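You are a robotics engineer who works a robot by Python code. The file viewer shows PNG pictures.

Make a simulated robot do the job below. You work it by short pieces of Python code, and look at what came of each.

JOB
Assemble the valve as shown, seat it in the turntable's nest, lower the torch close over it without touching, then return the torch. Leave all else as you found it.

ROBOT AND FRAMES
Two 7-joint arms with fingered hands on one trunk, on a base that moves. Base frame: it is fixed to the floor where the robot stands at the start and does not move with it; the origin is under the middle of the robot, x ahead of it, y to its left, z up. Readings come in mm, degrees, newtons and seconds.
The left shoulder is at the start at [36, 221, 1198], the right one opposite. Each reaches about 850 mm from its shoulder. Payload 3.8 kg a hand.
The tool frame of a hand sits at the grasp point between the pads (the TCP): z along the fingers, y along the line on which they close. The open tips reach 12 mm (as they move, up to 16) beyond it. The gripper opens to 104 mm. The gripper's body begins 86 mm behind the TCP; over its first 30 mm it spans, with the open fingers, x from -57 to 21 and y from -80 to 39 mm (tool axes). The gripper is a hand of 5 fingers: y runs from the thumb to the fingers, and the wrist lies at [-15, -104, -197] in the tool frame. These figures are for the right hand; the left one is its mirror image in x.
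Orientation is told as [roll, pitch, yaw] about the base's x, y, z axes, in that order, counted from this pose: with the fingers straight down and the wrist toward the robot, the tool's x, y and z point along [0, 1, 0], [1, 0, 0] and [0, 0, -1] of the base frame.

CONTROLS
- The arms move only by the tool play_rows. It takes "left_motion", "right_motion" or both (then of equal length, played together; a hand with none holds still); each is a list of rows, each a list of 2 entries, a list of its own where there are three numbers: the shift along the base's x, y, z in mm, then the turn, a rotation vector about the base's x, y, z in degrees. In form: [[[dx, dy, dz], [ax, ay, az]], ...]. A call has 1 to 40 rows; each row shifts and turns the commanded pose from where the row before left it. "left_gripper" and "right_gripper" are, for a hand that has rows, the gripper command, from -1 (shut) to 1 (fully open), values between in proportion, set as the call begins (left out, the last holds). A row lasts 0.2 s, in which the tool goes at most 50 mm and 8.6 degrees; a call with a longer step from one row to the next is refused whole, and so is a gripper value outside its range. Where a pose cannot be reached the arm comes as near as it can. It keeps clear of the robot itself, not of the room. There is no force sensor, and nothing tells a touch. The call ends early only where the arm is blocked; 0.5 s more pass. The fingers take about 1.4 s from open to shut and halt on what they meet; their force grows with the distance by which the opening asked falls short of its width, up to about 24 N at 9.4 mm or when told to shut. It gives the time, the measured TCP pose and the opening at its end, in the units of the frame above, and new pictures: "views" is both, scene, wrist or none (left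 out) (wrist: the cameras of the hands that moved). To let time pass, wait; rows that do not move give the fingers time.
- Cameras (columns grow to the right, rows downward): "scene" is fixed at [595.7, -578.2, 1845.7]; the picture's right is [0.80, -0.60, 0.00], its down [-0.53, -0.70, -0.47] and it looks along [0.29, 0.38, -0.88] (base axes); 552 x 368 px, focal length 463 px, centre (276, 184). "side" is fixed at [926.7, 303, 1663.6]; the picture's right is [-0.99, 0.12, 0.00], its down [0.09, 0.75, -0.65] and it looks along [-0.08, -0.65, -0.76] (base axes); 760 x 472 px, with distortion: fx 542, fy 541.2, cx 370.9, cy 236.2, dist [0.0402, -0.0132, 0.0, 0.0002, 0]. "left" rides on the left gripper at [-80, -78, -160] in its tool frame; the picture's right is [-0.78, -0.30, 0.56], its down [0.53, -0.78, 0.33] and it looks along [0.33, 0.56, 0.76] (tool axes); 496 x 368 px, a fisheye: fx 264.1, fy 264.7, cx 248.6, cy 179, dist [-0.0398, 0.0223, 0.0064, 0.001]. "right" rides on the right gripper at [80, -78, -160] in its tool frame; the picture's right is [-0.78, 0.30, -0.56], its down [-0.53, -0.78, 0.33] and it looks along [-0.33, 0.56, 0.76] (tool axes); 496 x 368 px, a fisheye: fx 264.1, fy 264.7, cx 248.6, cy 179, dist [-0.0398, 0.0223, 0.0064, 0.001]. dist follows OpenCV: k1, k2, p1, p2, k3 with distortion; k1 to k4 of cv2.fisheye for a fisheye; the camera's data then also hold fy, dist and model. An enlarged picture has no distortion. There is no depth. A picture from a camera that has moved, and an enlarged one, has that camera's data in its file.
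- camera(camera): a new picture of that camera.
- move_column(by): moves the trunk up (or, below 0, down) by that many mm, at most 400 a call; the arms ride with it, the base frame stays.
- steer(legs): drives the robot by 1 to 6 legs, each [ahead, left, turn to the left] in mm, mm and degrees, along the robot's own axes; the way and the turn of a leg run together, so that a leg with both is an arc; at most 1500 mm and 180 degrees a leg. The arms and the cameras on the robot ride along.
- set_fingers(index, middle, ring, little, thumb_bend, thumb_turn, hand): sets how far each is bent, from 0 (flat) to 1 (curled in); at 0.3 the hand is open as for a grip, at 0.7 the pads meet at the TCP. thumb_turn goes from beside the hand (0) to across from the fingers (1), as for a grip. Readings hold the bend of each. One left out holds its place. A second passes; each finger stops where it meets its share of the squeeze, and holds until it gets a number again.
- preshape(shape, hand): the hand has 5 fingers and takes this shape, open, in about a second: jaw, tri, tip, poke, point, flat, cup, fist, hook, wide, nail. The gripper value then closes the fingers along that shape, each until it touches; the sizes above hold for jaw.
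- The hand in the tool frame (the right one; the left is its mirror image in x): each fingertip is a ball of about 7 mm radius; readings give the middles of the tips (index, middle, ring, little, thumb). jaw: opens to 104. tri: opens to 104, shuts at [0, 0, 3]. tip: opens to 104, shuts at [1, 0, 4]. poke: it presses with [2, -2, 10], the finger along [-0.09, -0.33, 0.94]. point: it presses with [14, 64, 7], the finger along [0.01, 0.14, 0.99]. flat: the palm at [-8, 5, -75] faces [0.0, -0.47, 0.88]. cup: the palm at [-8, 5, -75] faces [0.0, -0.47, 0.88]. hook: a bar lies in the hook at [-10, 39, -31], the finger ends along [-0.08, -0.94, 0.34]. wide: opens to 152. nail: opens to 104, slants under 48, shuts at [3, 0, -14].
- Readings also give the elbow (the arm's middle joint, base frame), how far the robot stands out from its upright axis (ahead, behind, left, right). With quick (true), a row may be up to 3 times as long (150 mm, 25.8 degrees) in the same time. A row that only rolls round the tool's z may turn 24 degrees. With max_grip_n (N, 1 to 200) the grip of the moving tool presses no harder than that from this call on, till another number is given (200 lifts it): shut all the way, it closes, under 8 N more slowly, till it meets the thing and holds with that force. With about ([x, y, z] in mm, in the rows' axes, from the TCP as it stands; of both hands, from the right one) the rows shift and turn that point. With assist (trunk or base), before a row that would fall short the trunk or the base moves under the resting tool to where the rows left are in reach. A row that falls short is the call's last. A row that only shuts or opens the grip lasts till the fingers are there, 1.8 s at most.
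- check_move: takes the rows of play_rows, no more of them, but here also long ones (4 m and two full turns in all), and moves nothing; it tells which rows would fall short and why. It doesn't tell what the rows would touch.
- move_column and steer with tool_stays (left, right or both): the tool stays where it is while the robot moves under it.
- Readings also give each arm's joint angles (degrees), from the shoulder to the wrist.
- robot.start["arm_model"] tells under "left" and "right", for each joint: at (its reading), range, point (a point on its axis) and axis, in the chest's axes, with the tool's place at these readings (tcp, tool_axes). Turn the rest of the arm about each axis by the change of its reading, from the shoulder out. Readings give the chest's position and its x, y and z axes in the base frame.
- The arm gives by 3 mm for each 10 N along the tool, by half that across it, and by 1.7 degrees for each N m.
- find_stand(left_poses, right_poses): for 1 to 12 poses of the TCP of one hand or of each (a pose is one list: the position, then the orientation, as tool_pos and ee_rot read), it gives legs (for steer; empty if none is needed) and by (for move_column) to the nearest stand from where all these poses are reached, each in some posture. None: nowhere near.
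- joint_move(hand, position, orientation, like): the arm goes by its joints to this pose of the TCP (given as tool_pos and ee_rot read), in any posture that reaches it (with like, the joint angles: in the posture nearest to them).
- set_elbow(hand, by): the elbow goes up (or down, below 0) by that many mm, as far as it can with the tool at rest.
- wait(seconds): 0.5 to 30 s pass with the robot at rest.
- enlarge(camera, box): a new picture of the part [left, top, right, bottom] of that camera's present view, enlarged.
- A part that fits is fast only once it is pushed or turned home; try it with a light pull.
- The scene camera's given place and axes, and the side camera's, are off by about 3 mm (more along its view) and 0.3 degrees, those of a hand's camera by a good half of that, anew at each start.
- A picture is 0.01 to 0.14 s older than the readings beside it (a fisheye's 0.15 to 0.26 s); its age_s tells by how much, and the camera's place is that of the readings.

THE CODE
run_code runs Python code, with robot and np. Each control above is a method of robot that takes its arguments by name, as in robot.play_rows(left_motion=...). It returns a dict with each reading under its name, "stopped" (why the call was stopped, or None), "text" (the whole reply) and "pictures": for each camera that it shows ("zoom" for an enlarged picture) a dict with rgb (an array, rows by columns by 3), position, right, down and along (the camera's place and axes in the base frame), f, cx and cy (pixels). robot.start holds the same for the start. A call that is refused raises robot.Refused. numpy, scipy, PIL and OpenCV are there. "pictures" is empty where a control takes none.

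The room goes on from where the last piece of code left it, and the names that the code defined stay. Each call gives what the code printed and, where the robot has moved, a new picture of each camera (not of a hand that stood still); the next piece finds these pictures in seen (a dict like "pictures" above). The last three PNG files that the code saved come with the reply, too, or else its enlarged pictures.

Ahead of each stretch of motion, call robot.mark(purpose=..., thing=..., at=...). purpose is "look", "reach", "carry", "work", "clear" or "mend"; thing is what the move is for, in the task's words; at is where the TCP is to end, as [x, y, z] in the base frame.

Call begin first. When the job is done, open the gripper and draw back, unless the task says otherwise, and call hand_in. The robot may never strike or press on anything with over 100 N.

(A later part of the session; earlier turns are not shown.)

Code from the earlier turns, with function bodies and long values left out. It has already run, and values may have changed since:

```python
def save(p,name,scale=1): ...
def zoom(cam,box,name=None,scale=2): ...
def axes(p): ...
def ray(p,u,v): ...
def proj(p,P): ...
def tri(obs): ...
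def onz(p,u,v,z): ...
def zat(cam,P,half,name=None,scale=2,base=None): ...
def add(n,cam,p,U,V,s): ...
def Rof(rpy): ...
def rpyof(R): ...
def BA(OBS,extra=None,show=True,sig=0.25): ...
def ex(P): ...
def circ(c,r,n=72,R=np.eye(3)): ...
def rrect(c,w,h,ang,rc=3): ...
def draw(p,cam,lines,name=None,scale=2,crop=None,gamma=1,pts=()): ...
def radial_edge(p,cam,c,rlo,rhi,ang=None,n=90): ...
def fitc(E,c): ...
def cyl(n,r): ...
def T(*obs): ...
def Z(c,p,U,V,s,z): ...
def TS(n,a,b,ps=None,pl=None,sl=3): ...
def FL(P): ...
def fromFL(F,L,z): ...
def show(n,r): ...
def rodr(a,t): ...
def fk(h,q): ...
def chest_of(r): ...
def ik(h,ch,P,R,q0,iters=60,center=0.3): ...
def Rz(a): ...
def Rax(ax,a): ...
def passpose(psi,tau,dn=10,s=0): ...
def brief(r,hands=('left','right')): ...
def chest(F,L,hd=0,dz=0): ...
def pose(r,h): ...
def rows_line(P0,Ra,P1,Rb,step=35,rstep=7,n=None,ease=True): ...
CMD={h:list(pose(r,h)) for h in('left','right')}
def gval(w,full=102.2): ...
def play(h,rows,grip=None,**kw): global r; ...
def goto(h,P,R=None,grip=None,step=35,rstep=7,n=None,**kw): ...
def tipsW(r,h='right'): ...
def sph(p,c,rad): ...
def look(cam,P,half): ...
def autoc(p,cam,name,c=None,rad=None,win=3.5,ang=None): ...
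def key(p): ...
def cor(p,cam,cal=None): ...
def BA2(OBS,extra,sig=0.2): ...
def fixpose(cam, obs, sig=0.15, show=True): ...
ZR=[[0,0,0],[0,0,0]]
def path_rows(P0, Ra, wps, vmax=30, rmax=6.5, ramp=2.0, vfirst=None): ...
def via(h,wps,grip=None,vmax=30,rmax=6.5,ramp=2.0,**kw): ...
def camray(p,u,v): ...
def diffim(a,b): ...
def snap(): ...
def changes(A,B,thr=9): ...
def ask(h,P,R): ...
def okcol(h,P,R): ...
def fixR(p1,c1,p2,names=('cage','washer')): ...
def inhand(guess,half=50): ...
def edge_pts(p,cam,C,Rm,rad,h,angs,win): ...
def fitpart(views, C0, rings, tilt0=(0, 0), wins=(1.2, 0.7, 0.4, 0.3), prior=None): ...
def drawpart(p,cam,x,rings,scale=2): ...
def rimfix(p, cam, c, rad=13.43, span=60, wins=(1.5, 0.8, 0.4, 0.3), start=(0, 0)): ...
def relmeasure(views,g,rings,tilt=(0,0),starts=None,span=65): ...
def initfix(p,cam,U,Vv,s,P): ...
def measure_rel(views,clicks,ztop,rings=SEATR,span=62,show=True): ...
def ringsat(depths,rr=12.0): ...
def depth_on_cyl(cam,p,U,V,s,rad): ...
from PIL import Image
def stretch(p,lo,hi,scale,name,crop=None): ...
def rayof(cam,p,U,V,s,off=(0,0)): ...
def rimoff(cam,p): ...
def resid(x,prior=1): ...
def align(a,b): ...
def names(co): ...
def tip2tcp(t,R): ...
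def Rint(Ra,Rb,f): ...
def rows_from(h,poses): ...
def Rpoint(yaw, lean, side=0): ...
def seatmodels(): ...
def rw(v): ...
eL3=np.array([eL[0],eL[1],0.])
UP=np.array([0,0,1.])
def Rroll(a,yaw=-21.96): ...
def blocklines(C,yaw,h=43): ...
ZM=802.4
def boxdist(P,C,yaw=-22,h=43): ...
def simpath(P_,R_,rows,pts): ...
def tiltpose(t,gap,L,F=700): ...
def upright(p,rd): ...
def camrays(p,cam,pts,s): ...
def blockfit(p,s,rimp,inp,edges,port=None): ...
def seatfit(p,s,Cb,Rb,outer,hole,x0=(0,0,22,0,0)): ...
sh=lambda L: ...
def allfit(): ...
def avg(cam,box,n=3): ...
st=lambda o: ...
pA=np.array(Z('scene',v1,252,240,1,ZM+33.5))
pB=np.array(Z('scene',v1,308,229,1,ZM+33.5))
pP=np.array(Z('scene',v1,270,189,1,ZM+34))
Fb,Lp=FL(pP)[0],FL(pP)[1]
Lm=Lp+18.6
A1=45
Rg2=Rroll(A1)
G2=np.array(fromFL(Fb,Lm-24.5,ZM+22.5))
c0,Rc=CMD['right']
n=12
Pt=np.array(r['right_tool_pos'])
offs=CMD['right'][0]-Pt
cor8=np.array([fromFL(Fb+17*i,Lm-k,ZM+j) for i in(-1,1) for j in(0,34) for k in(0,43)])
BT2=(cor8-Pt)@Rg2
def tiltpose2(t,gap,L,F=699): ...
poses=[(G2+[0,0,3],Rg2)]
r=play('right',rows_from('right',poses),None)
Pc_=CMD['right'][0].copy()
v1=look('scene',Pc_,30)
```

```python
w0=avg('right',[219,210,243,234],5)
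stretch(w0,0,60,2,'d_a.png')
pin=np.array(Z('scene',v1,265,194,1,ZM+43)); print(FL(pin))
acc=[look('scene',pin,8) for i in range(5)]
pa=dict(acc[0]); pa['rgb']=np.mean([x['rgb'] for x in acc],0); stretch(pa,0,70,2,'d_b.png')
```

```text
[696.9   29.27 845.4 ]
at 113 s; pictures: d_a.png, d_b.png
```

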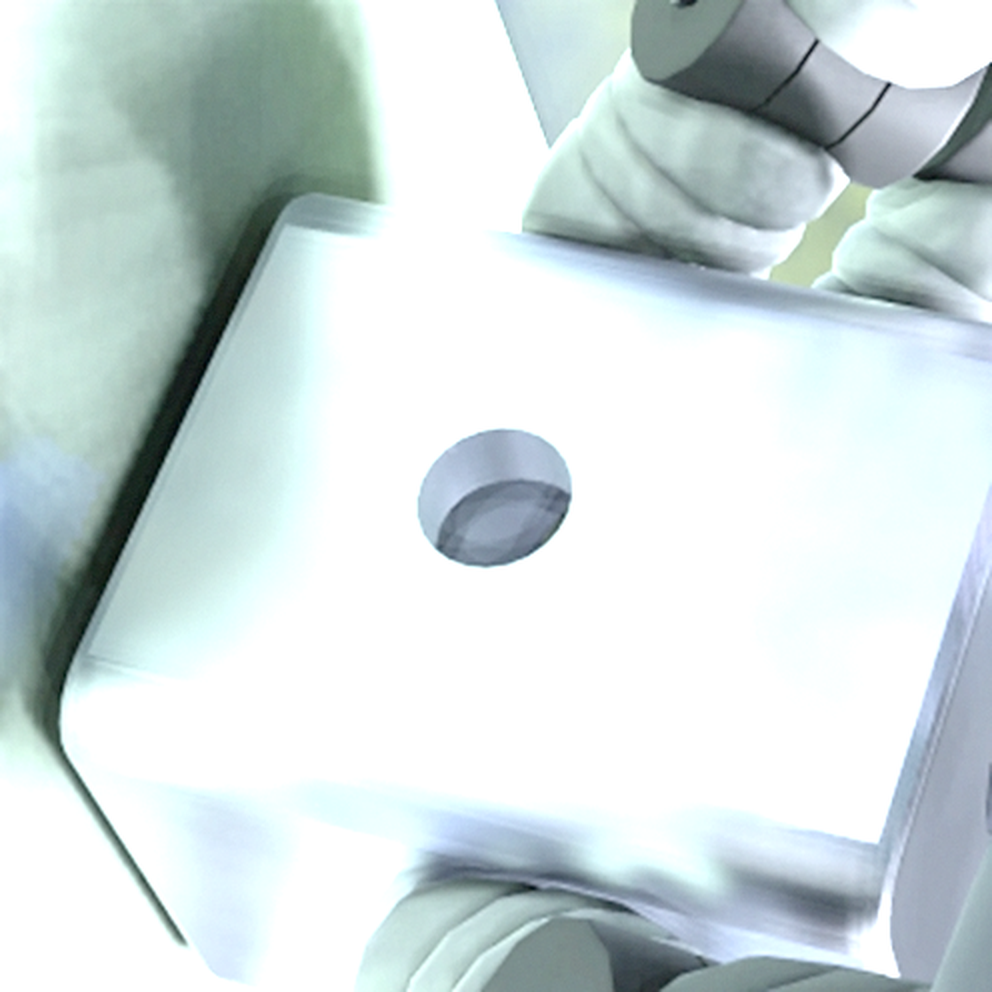

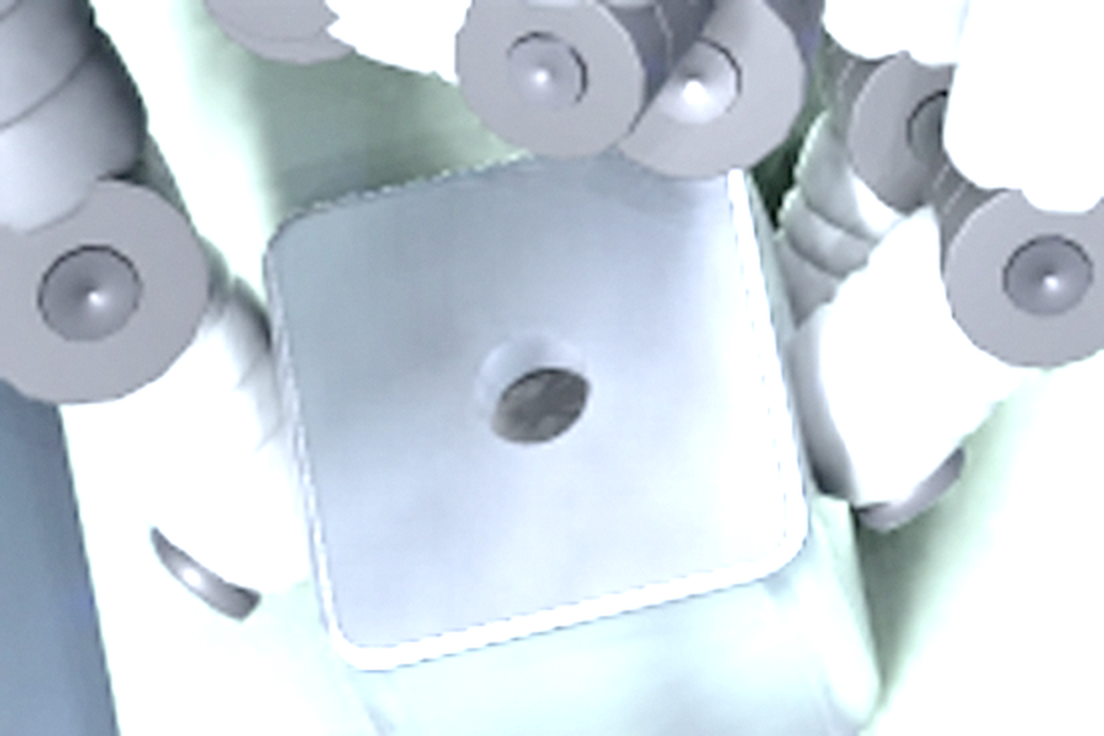

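```python
robot.mark(purpose='mend',thing='white seat',at=[float(v) for v in CMD['right'][0]+[0,0,20]])
r=play('right',[rw([0,0,d]) for d in (2,3,4,4,4,3)],None)
Pu=np.array(fromFL(697,29.3,ZM+12))
v3=look('right',Pu,50); v2=look('left',Pu,35); v1=look('scene',Pu,30)
```

```text
t 114.0 stop None | cmd [ 661.75 -228.01  848.26] [-45.     0.   -21.96] | read [ 662.7 -228.7  848.4] [-44.9, 0.0, -22.1] gap 24.2
 tips [[9.8, 19.4, 4.8], [-8.4, 19.7, 3.9], [-24.3, -4.5, -66.0], [-37.5, -6.2, -70.3], [-0.1, -23.0, 3.1]] q [10.5, 13.2, -53.9, 92.6, -39.6, -94.1, 36.5]
at 114 s; pictures: scene, right, side, 519_zoom.png, 521_zoom.png, 522_zoom.png
```

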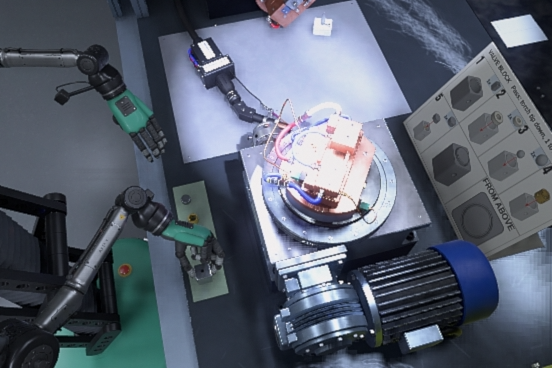

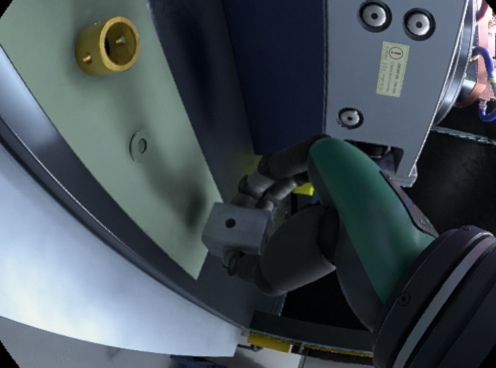

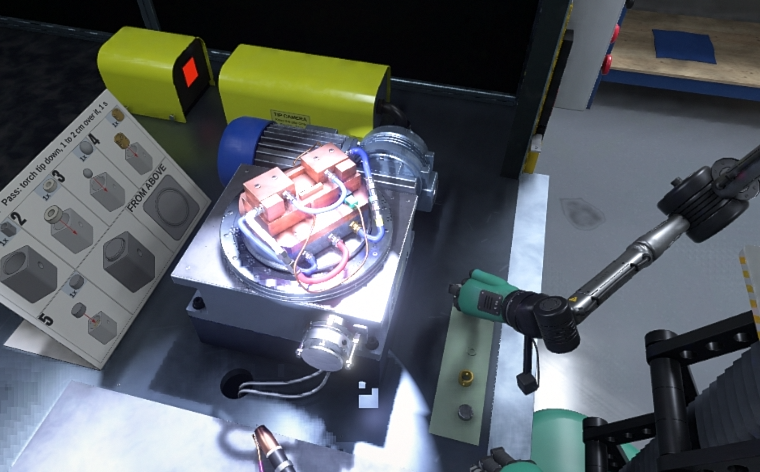

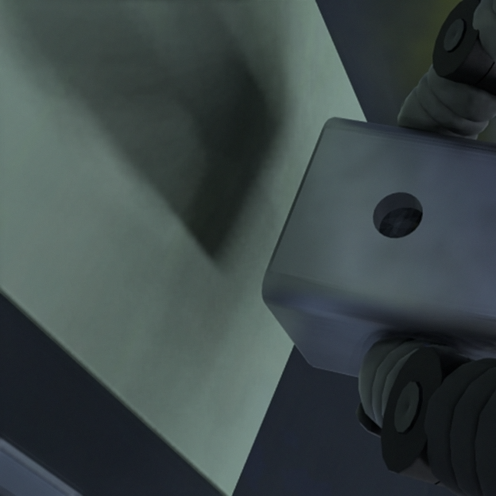

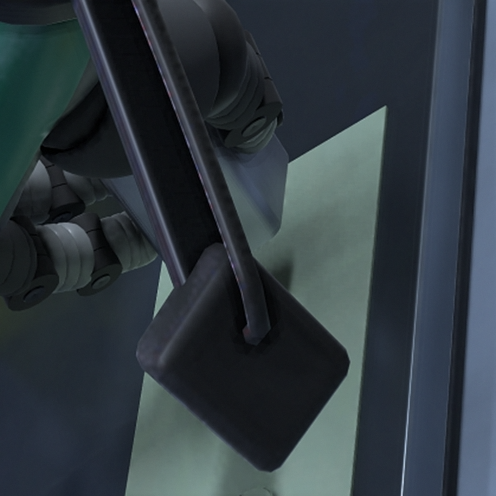

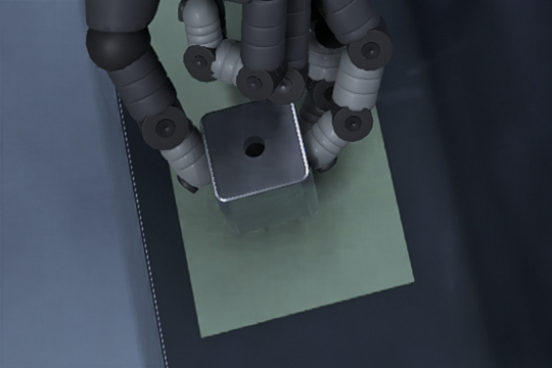

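```python
import os; print(sorted(os.listdir('.')))
w0=avg('right',[222,213,240,231],6)
stretch(w0,5,50,4,'d_a.png',crop=(130,130,370,370))
acc=[look('scene',pin+[0,0,21],8) for i in range(6)]
pa=dict(acc[0]); pa['rgb']=np.mean([x['rgb'] for x in acc],0); stretch(pa,0,60,5,'d_b.png',crop=(196,120,356,260))
```

```text
['.link', '.mark', '.new', '.shown', 'a.png', 'b.png', 'c.png', 'card1.png', 'd_a.png', 'd_b.png', 'd_c.png', 'd_r.png', 'd_s.png', 'now.json', 'pics', 'printed.txt']
at 114 s; pictures: d_a.png, d_b.png
```

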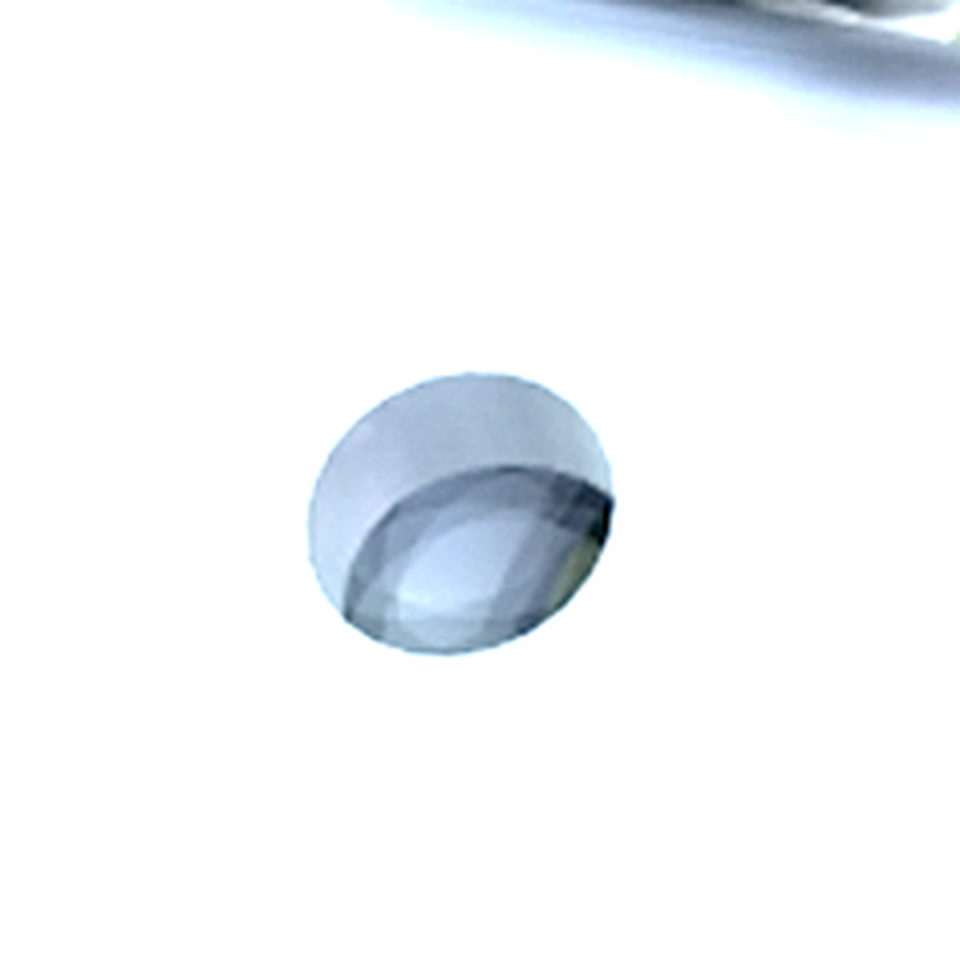

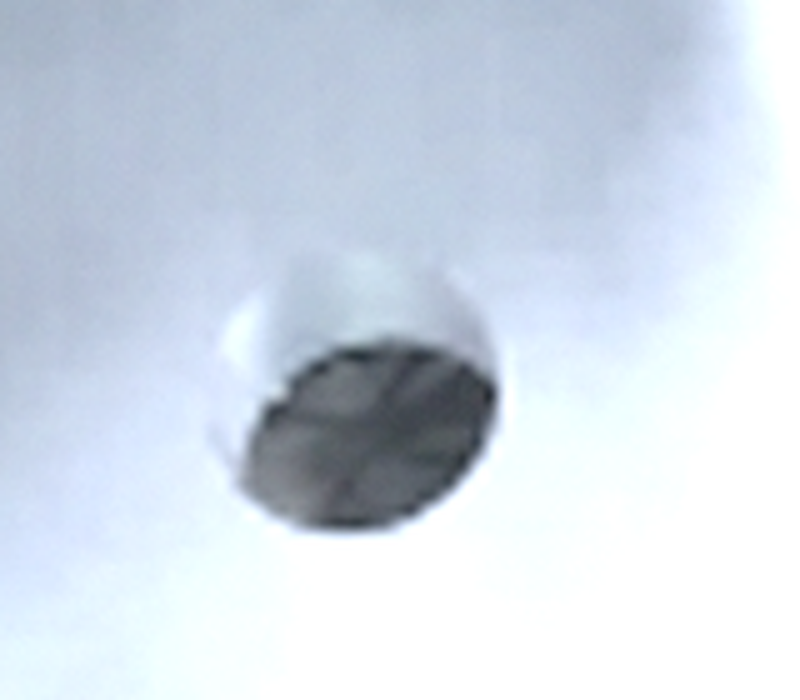

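```python
robot.mark(purpose='mend',thing='white seat',at=[float(v) for v in CMD['right'][0]])
r=play('right',[ZR],gval(44))
v3=look('right',Pu+[0,0,8],45); v1=look('scene',Pu+[0,0,15],20)
```

```text
t 115.5 stop None | cmd [ 661.75 -228.01  848.26] [-45.     0.   -21.96] | read [ 662.7 -228.8  848.1] [-45.1, 0.1, -22.0] gap 43.2
 tips [[8.6, 30.1, 3.9], [-9.0, 29.2, 4.1], [-24.5, -6.2, -57.9], [-37.2, -7.5, -64.0], [-0.7, -31.5, 3.4]] q [10.5, 13.2, -53.9, 92.5, -39.6, -94.1, 36.5]
at 116 s; pictures: scene, right, side, 538_zoom.png, 539_zoom.png
```

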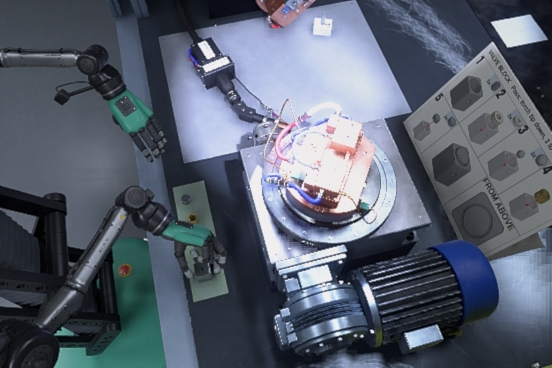

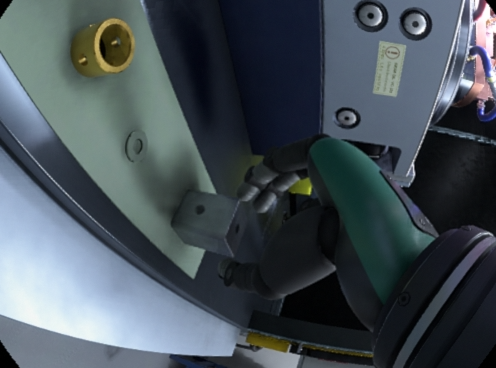

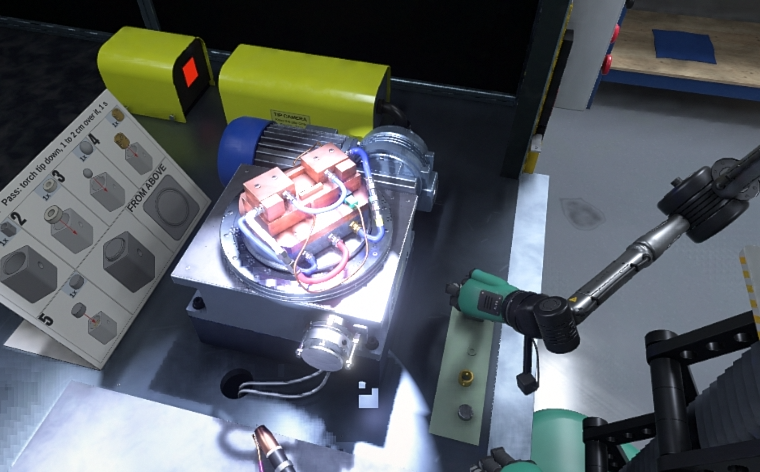

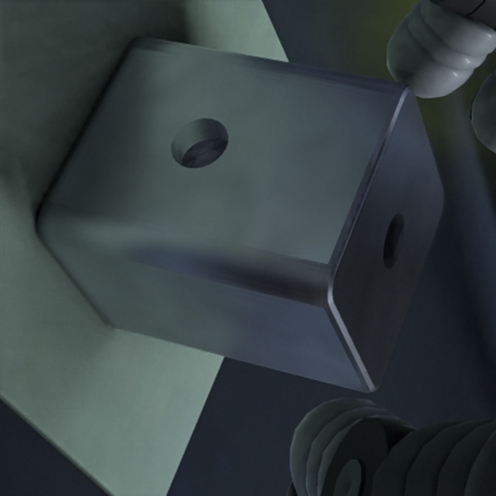

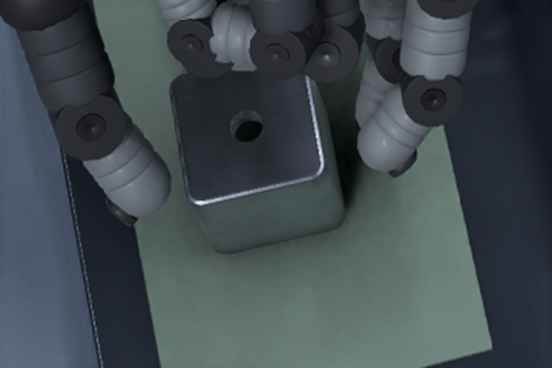

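```python
pin=np.array(Z('scene',v1,246,126,1,ZM+43)); print(FL(pin))
c1_=np.array(Z('scene',v1,197,205,1,ZM+42.5)); c2_=np.array(Z('scene',v1,318,181,1,ZM+42.5)); print(FL(c1_),FL(c2_),np.degrees(np.arctan2(*(c2_-c1_)[1::-1])))
w1=avg('right',[191,200,209,218],6)
stretch(w1,5,70,4,'d_a.png',crop=(130,130,370,370))
acc=[look('scene',pin,8) for i in range(6)]
pa=dict(acc[0]); pa['rgb']=np.mean([x['rgb'] for x in acc],0); stretch(pa,0,60,5,'d_b.png',crop=(196,120,356,260))
```

```text
[695.88  41.22 845.4 ]
[680.84  25.16 844.9 ] [710.    23.43 844.9 ] -25.355543950889462
at 116 s; pictures: d_a.png, d_b.png
```

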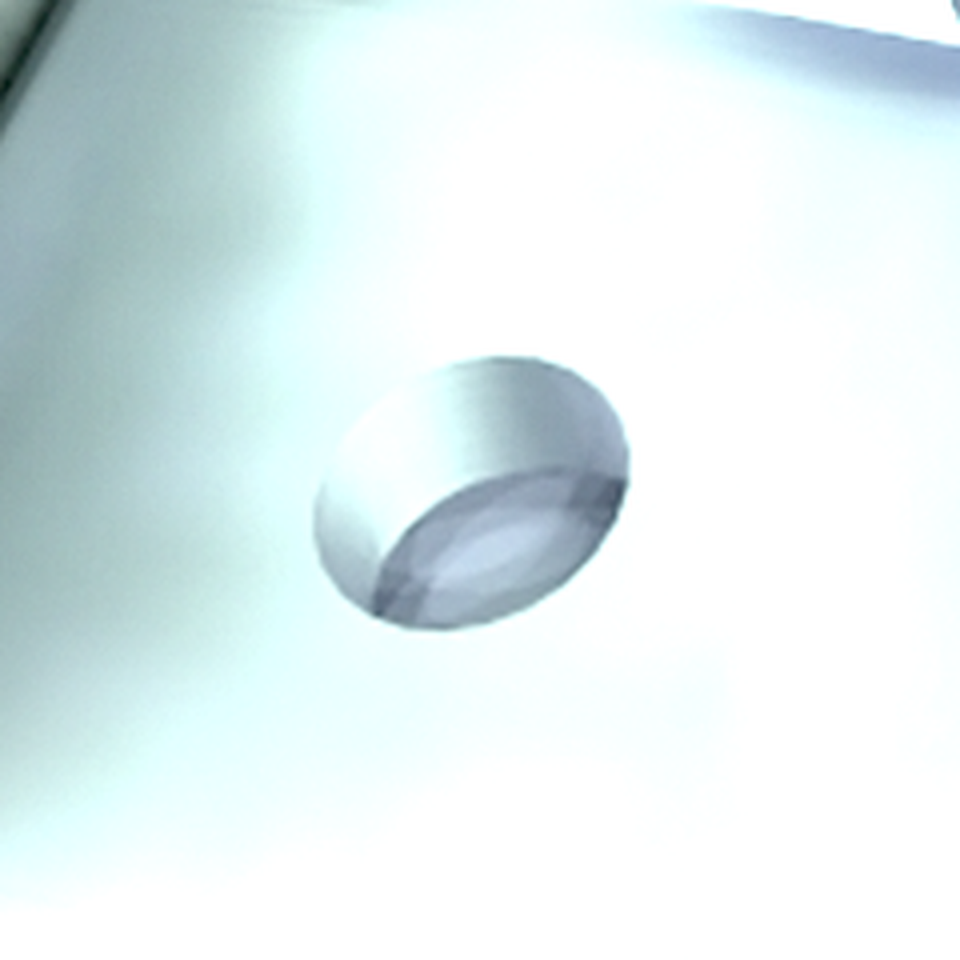

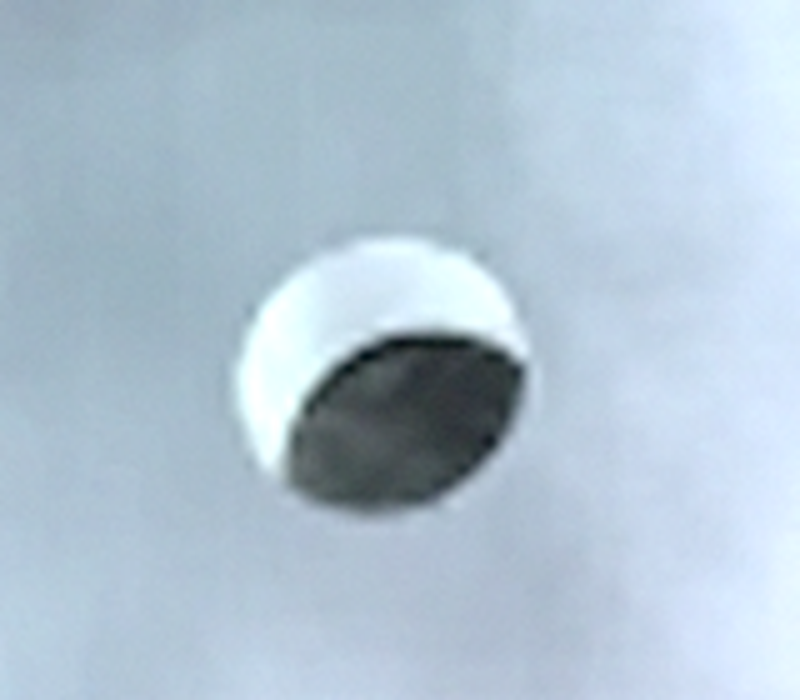

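```python
G3=np.array(fromFL(696.3,47.5,827.8)); R3=Rroll(-45,-24.5)
c0,Rc=CMD['right']
robot.mark(purpose='mend',thing='valve block',at=[float(v) for v in G3])
poses=[(c0+(G3-c0)*f+eL3*3*np.sin(np.pi*f),Rint(Rc,R3,f)) for f in (0.3,0.65,0.9,1)]
r=play('right',rows_from('right',poses),None)
r=play('right',[ZR],-1,max_grip_n=22)
w2=avg('right',[222,213,240,231],6)
stretch(w2,5,50,4,'d_a.png',crop=(130,130,370,370))
r=play('right',[rw([0,0,d]) for d in (2,3,4,4,4,3)],None)
Pu=np.array(fromFL(696,41,ZM+12))
v3=look('right',Pu,50); stretch(v3,0,140,2,'d_b.png')
```

```text
t 116.8 stop None | cmd [ 663.54 -216.33  827.8 ] [-45.   -0.  -24.5] | read [ 664.5 -216.4  825.8] [-45.0, -0.1, -24.6] gap 43.6
 tips [[8.6, 30.1, 3.9], [-9.0, 29.2, 4.1], [-25.0, -6.4, -55.1], [-35.9, -8.2, -61.9], [-0.7, -31.5, 3.4]] q [11.0, 9.3, -54.2, 85.7, -41.0, -93.7, 40.4]
t 118.3 stop None | cmd [ 663.54 -216.33  827.8 ] [-45.   -0.  -24.5] | read [ 663.9 -217.4  827.4] [-45.0, -0.1, -24.6] gap 24.6
 tips [[8.6, 20.2, 3.2], [-7.9, 19.5, 3.6], [-24.5, -6.7, -60.9], [-36.1, -7.6, -66.9], [-0.8, -23.4, 2.9]] q [11.0, 9.4, -54.2, 85.7, -41.0, -93.7, 40.4]
t 119.9 stop None | cmd [ 663.54 -216.33  847.8 ] [-45.   -0.  -24.5] | read [ 664.2 -217.7  848.5] [-44.8, 0.1, -24.6] gap 24.5
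 tips [[8.6, 20.2, 3.2], [-8.8, 19.0, 4.6], [-25.4, -5.2, -65.5], [-37.4, -6.5, -69.3], [-0.8, -23.4, 2.9]] q [10.9, 10.1, -53.6, 90.1, -40.8, -96.1, 37.5]
at 120 s; pictures: scene, right, side, d_a.png, d_b.png
```

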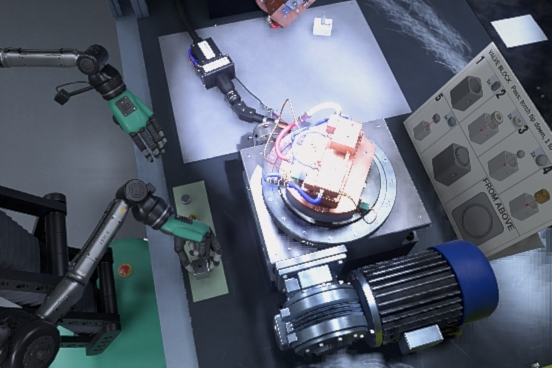

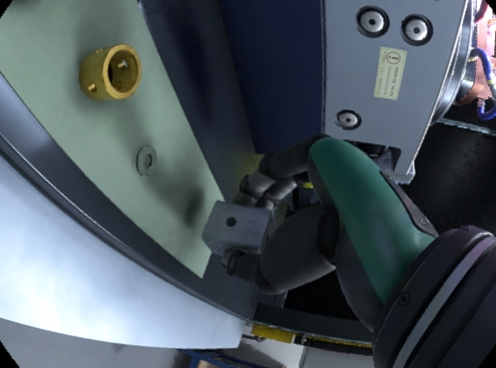

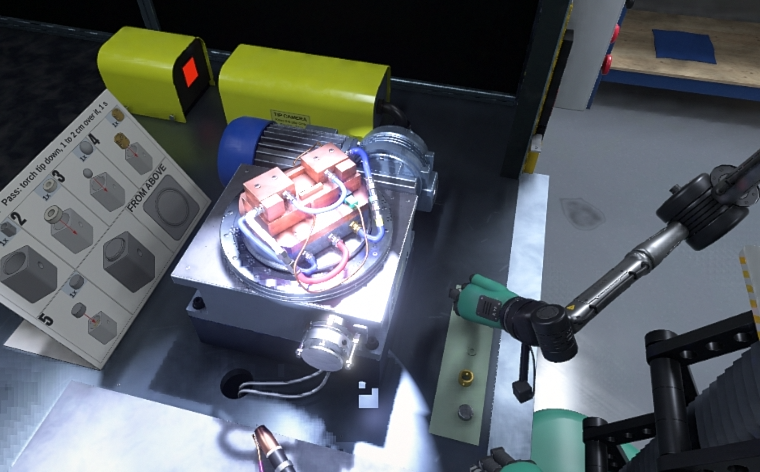

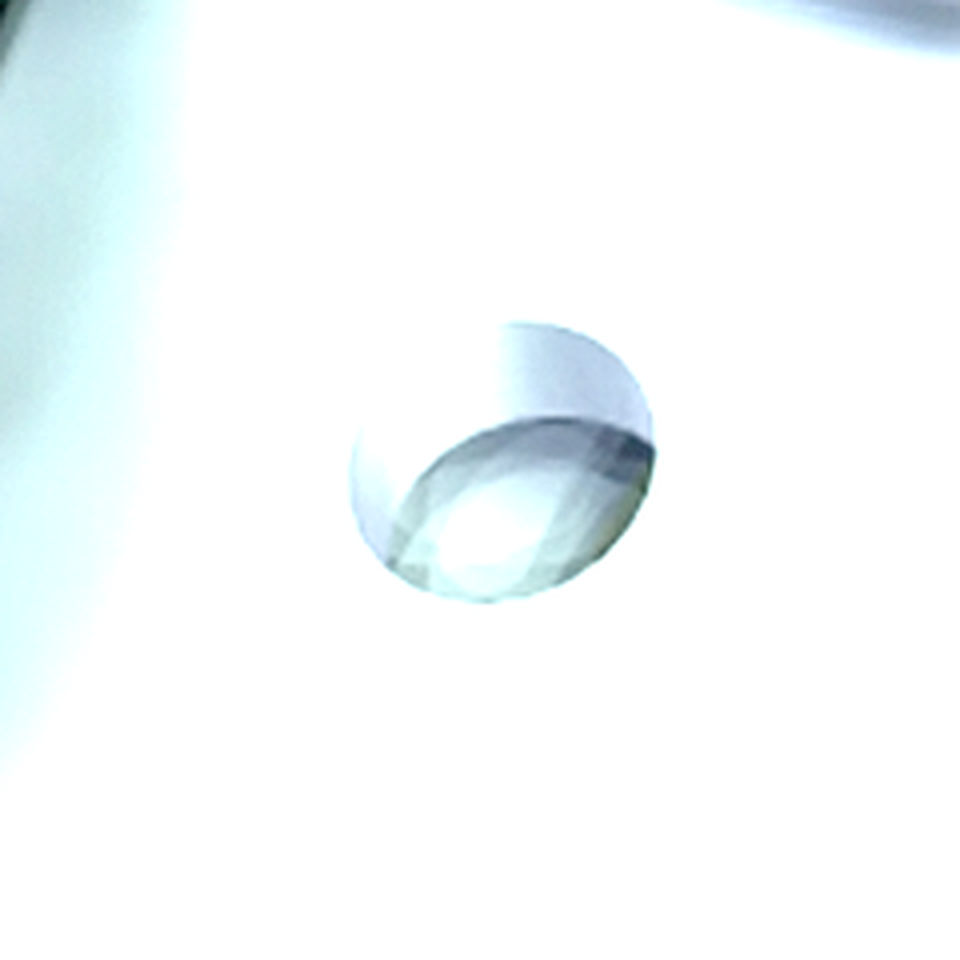

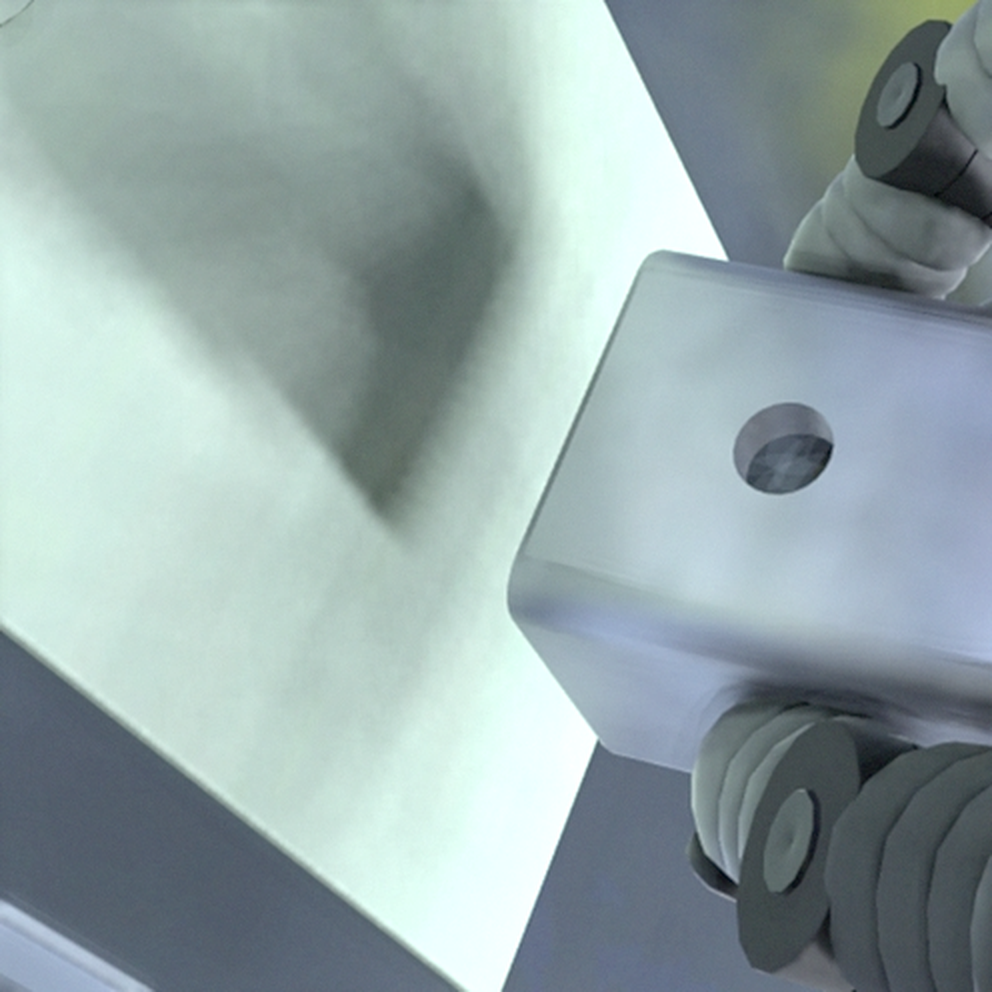

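```python
import time
robot.mark(purpose='mend',thing='white seat',at=[float(v) for v in CMD['right'][0]-[0,0,20]])
r=play('right',[rw([0,0,-d]) for d in (5,8,5,2)],None)
r=robot.wait(seconds=1)
wa=avg('right',[222,213,240,231],6)
t_=time.time(); r=robot.wait(seconds=30); print(time.time()-t_)
wb=avg('right',[222,213,240,231],6)
st=lambda o:(np.clip((o-5)/45,0,1)**0.7*255).astype(np.uint8)
Image.fromarray(np.hstack([st(wa['rgb'])[180:320,180:320],st(wb['rgb'])[180:320,180:320]])).resize((1400,700),Image.LANCZOS).save('d_a.png')
```

```text
t 121.0 stop None | cmd [ 663.54 -216.33  827.8 ] [-45.   -0.  -24.5] | read [ 663.2 -215.9  827.2] [-44.9, 0.1, -24.6] gap 24.5
 tips [[8.6, 20.2, 3.2], [-8.8, 19.0, 4.6], [-25.4, -5.2, -65.5], [-37.4, -6.5, -69.3], [-0.8, -23.4, 2.9]] q [10.8, 9.3, -53.9, 85.9, -41.3, -93.7, 40.1]
36.79841327667236
at 152 s; pictures: scene, right, side, d_a.png
```

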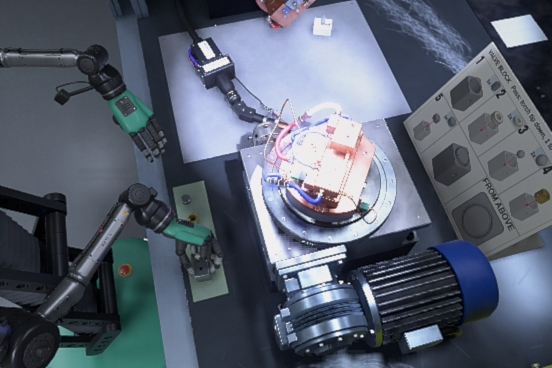

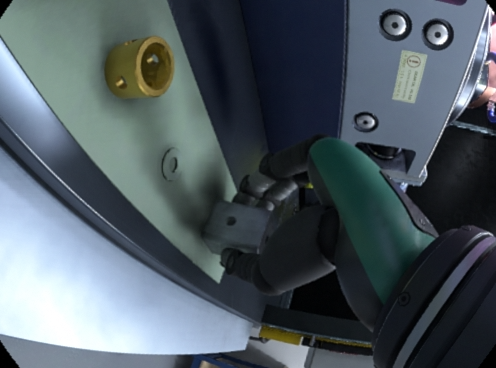

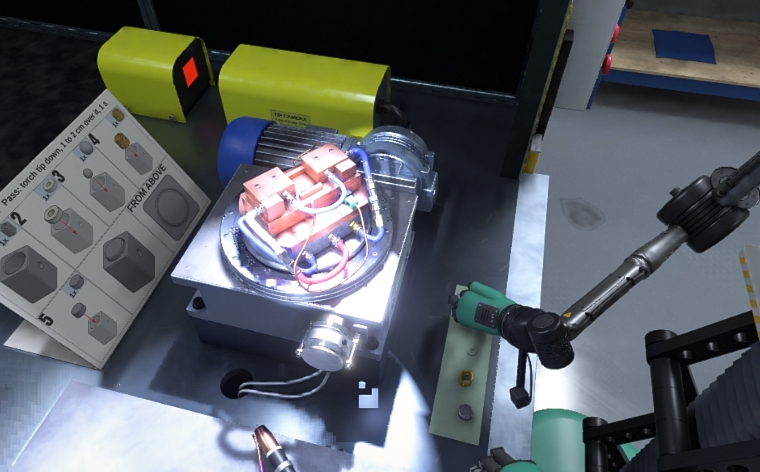

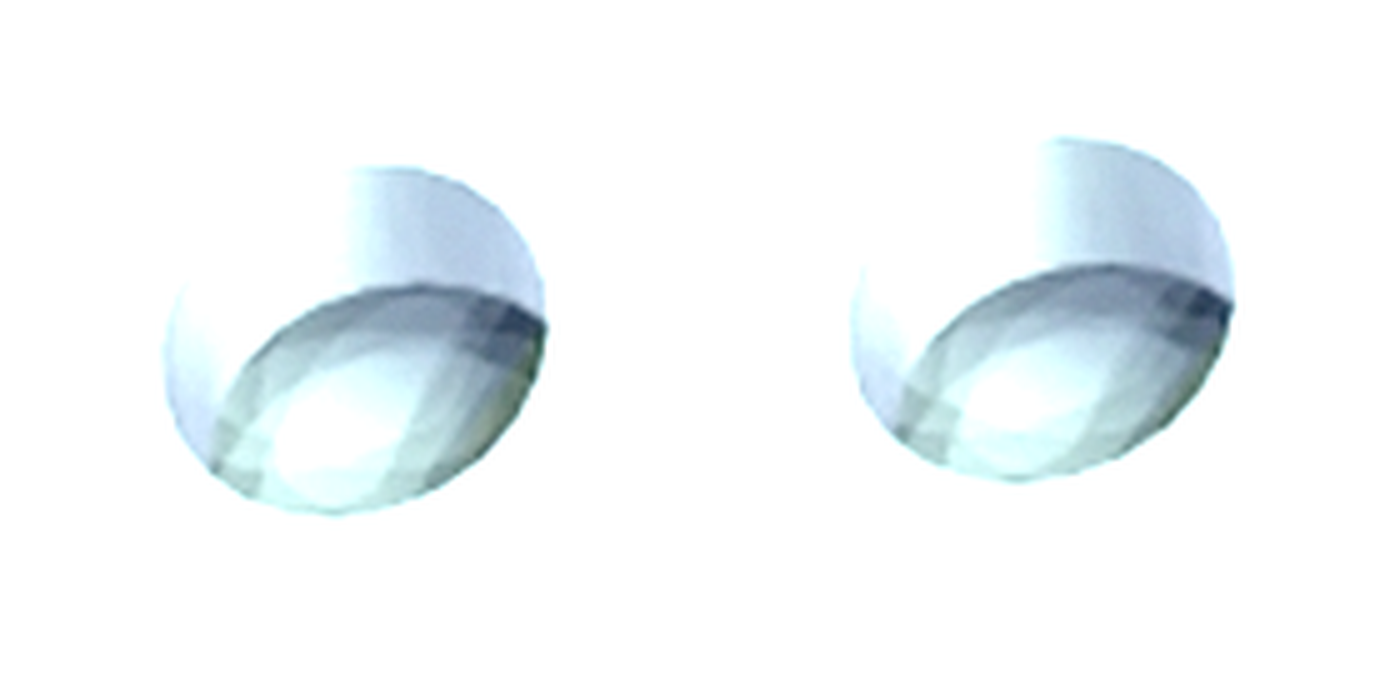

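```python
print(r['right_tool_pos'],r['right_ee_rot'],r['right_fingertips'],r['right_finger_gap'],r['right_bend'])
Pc_=CMD['right'][0]
v3=look('right',Pc_,50); v1=look('scene',Pc_,30)
```

```text
[663.3, -215.9, 827.4] [-44.9, 0.2, -24.6] [[8.6, 20.2, 3.2], [-8.8, 19.0, 4.6], [-25.4, -4.8, -65.5], [-37.4, -6.5, -69.3], [0.9, -22.6, 3.2]] 23.7 [0.6, 0.6, 1.0, 1.0, 0.58, 1.0]
at 152 s; pictures: 582_zoom.png, 583_zoom.png
```

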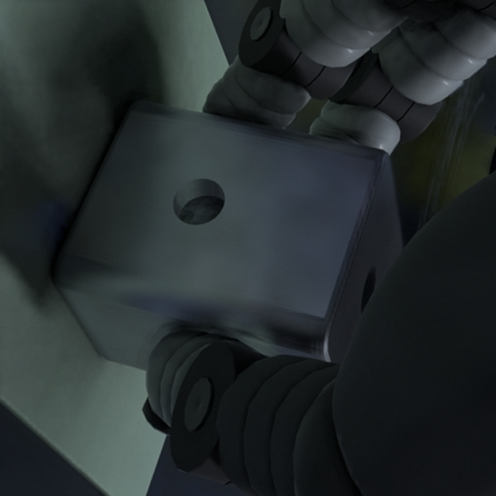

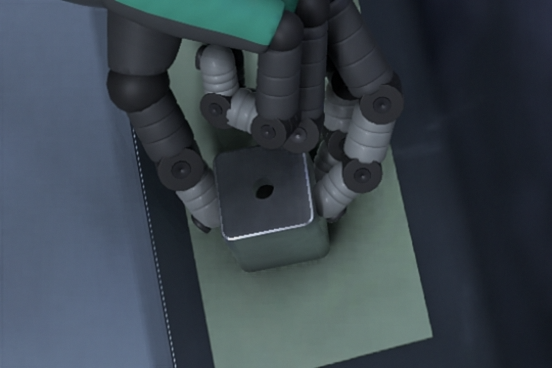

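```python
pin=np.array(Z('scene',v1,264,190,1,ZM+43)); print(FL(pin))
Pt=np.array(r['right_tool_pos']); Rc=CMD['right'][1].copy()
Rb_=Rz(-24.5)
cor8=np.array([pin+Rb_@[17*i,17*j,-k] for i in(-1,1) for j in(-1,1) for k in(0,43)])
BT3=(cor8-Pt)@Rc
def tp(BTx,a,yaw,gap,L,F):
    R_=Rroll(a,yaw); low=(BTx@R_.T)[:,2].min()
    return np.array(fromFL(F,L,ZM+gap-low)),R_
poses=[(CMD['right'][0]+[0,0,3],Rc)]
for t in (4,11,18,25,32,39,46,53,60,67,74,81,86,89,90):
    poses.append(tp(BT3,-45+t,-24.5+2.5*t/90,np.interp(t,[0,80,90],[4,4,2]),47.5-12*t/90,696.3))
poses.append(tp(BT3,45,-22,0,35.5,696.3))
robot.mark(purpose='mend',thing='valve block',at=[float(v) for v in poses[-1][0]])
r=play('right',rows_from('right',poses),None)
r=play('right',[ZR],gval(50))
Pc_=CMD['right'][0].copy(); print(np.round(FL(Pc_),1))
v1=look('side',Pc_,35); v2=look('left',Pc_,30)
```

```text
[694.28  40.98 845.4 ]
t 155.9 stop None | cmd [ 659.06 -227.46  826.29] [ 45.   0. -22.] | read [ 660.8 -228.   826.8] [45.0, 0.3, -22.1] gap 23.3
 tips [[8.6, 20.2, 3.2], [-8.8, 19.0, 4.6], [-25.4, -4.8, -65.5], [-37.4, -6.5, -69.3], [-1.0, -23.1, 2.8]] q [4.4, 53.2, -47.7, 96.8, 75.4, -7.9, 22.6]
t 157.5 stop None | cmd [ 659.06 -227.46  826.29] [ 45.   0. -22.] | read [ 660.8 -228.   826.6] [45.0, 0.3, -22.1] gap 50.5
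 tips [[8.8, 31.6, 3.9], [-8.8, 33.1, 4.0], [-25.0, -7.2, -56.0], [-35.7, -7.3, -63.8], [0.4, -32.5, 2.3]] q [4.7, 53.2, -48.0, 96.6, 75.8, -7.9, 22.3]
[696.3  35.5 826.3]
at 158 s; pictures: scene, right, side, 586_zoom.png, 588_zoom.png
```

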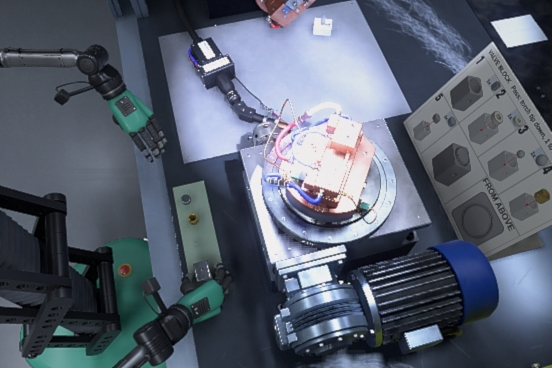

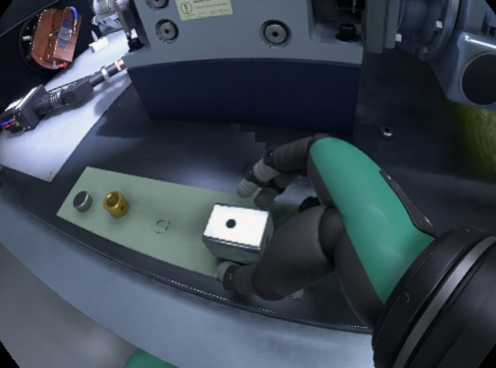

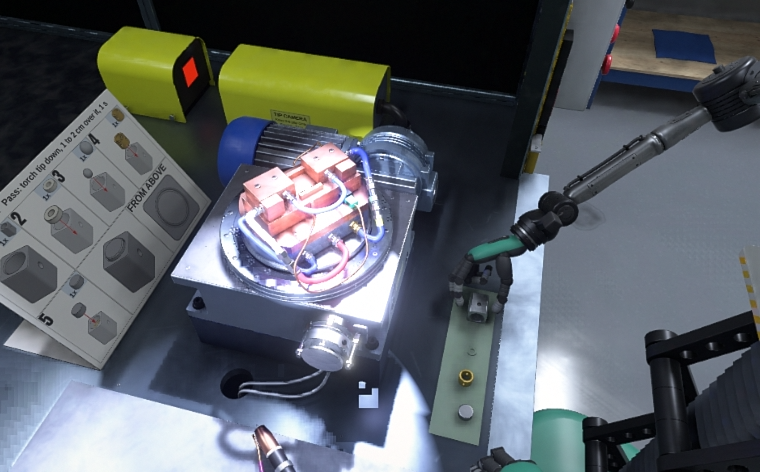

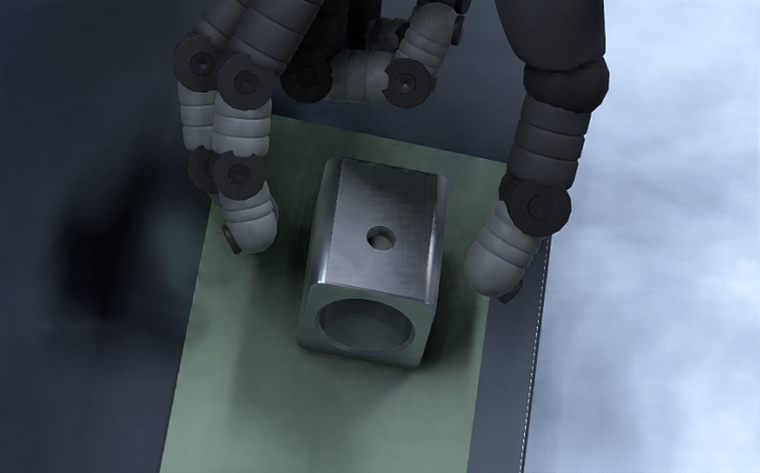

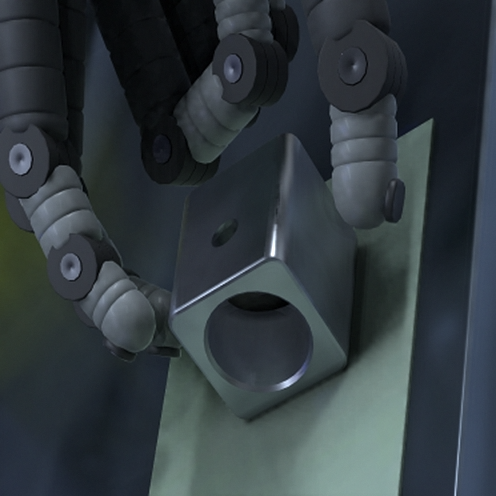

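```python
pP=np.array(Z('side',v1,381,238,1,ZM+34)); e1=np.array(Z('side',v1,326,283,1,ZM+33.6)); e2=np.array(Z('side',v1,425,300,1,ZM+33.6)); e3=np.array(Z('side',v1,341,160,1,ZM+34))
yawb=np.degrees(np.arctan2(*(e1-e3)[1::-1]))-90
print(FL(pP),FL(e1),FL(e2),yawb)
Fb,Lm=FL(pP)[0],FL(pP)[1]+18.6
yawb=float(np.clip(yawb,-27,-17))
R4=Rroll(-45,yawb); G4=np.array(fromFL(Fb+1,Lm-17.5,ZM+22.5))
c0,Rc=CMD['right']
n=13; poses=[]
for i in range(1,n+1):
    f=i/n; f=0.8*f+0.2*(0.5-0.5*np.cos(np.pi*f))
    poses.append((c0+(G4-c0)*f+UP*6*np.sin(np.pi*f),Rroll(45-90*f,-22+(yawb+22)*f)))
robot.mark(purpose='mend',thing='valve block',at=[float(v) for v in G4])
r=play('right',rows_from('right',poses),None)
r=play('right',[ZR],-1,max_grip_n=18)
Pt=np.array(r['right_tool_pos'])
cor8=np.array([fromFL(Fb+17*i,Lm-k,ZM+j) for i in(-1,1) for j in(0,34) for k in(0,43)])
BT4=(cor8-Pt)@R4
L1=FL(G4)[1]
poses=[(G4+[0,0,3],R4)]
for t in (4,11,18,25,32,39,46,53,60,67,74,81,86,89,90):
    poses.append(tp(BT4,-45+t,yawb+(-22-yawb)*t/90,np.interp(t,[0,80,90],[4,4,2]),L1+(22-L1)*t/90,697))
poses.append(tp(BT4,45,-22,0,22,697))
r=play('right',rows_from('right',poses),None)
r=play('right',[ZR],gval(50))
Pc_=CMD['right'][0].copy(); print(np.round(FL(Pc_),1))
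v1=look('side',Pc_+[0,0,15],20); v2=look('scene',Pc_+[0,0,15],16)
```

```text
[695.07  43.83 836.4 ] [707.47  61.68 836.  ] [681.19  60.32 836.  ] -19.883438597243085
t 160.6 stop None | cmd [ 662.37 -218.63  824.9 ] [-45.    -0.   -19.88] | read [ 664.3 -218.8  825.6] [-45.0, 0.0, -19.9] gap 50.5
 tips [[8.8, 31.6, 3.9], [-8.8, 33.1, 4.0], [-25.7, -7.5, -55.3], [-35.9, -8.3, -62.3], [0.4, -32.5, 2.3]] q [10.2, 12.3, -55.5, 88.3, -40.4, -90.5, 38.9]
t 161.9 stop None | cmd [ 662.37 -218.63  824.9 ] [-45.    -0.   -19.88] | read [ 664.6 -219.2  825.6] [-44.8, -0.2, -19.7] gap 29.4
 tips [[9.2, 18.7, 3.3], [-8.6, 19.7, 3.6], [-25.4, -7.1, -56.0], [-35.9, -8.3, -62.3], [0.0, -24.8, 2.4]] q [10.2, 12.4, -55.4, 88.4, -40.3, -90.4, 39.0]
t 165.6 stop None | cmd [ 654.66 -240.25  828.68] [ 45.   0. -22.] | read [ 655.2 -241.   829.4] [44.8, 0.0, -22.1] gap 25.1
 tips [[9.0, 19.3, 5.3], [-9.2, 19.3, 3.0], [-25.1, -4.3, -65.5], [-37.4, -6.1, -70.2], [-0.5, -23.9, 3.8]] q [1.3, 53.3, -43.1, 96.4, 88.1, -9.6, 8.5]
t 167.3 stop None | cmd [ 654.66 -240.25  828.68] [ 45.   0. -22.] | read [ 655.3 -241.1  829. ] [44.8, 0.0, -22.1] gap 51.2
 tips [[8.1, 32.2, 3.9], [-8.2, 32.1, 4.7], [-25.5, -8.5, -56.2], [-37.2, -8.3, -61.7], [0.3, -34.3, 2.7]] q [1.3, 53.2, -43.1, 96.3, 88.2, -9.7, 8.4]
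[697.   22.  828.7]
at 167 s; pictures: scene, right, side, 594_zoom.png, 595_zoom.png
```

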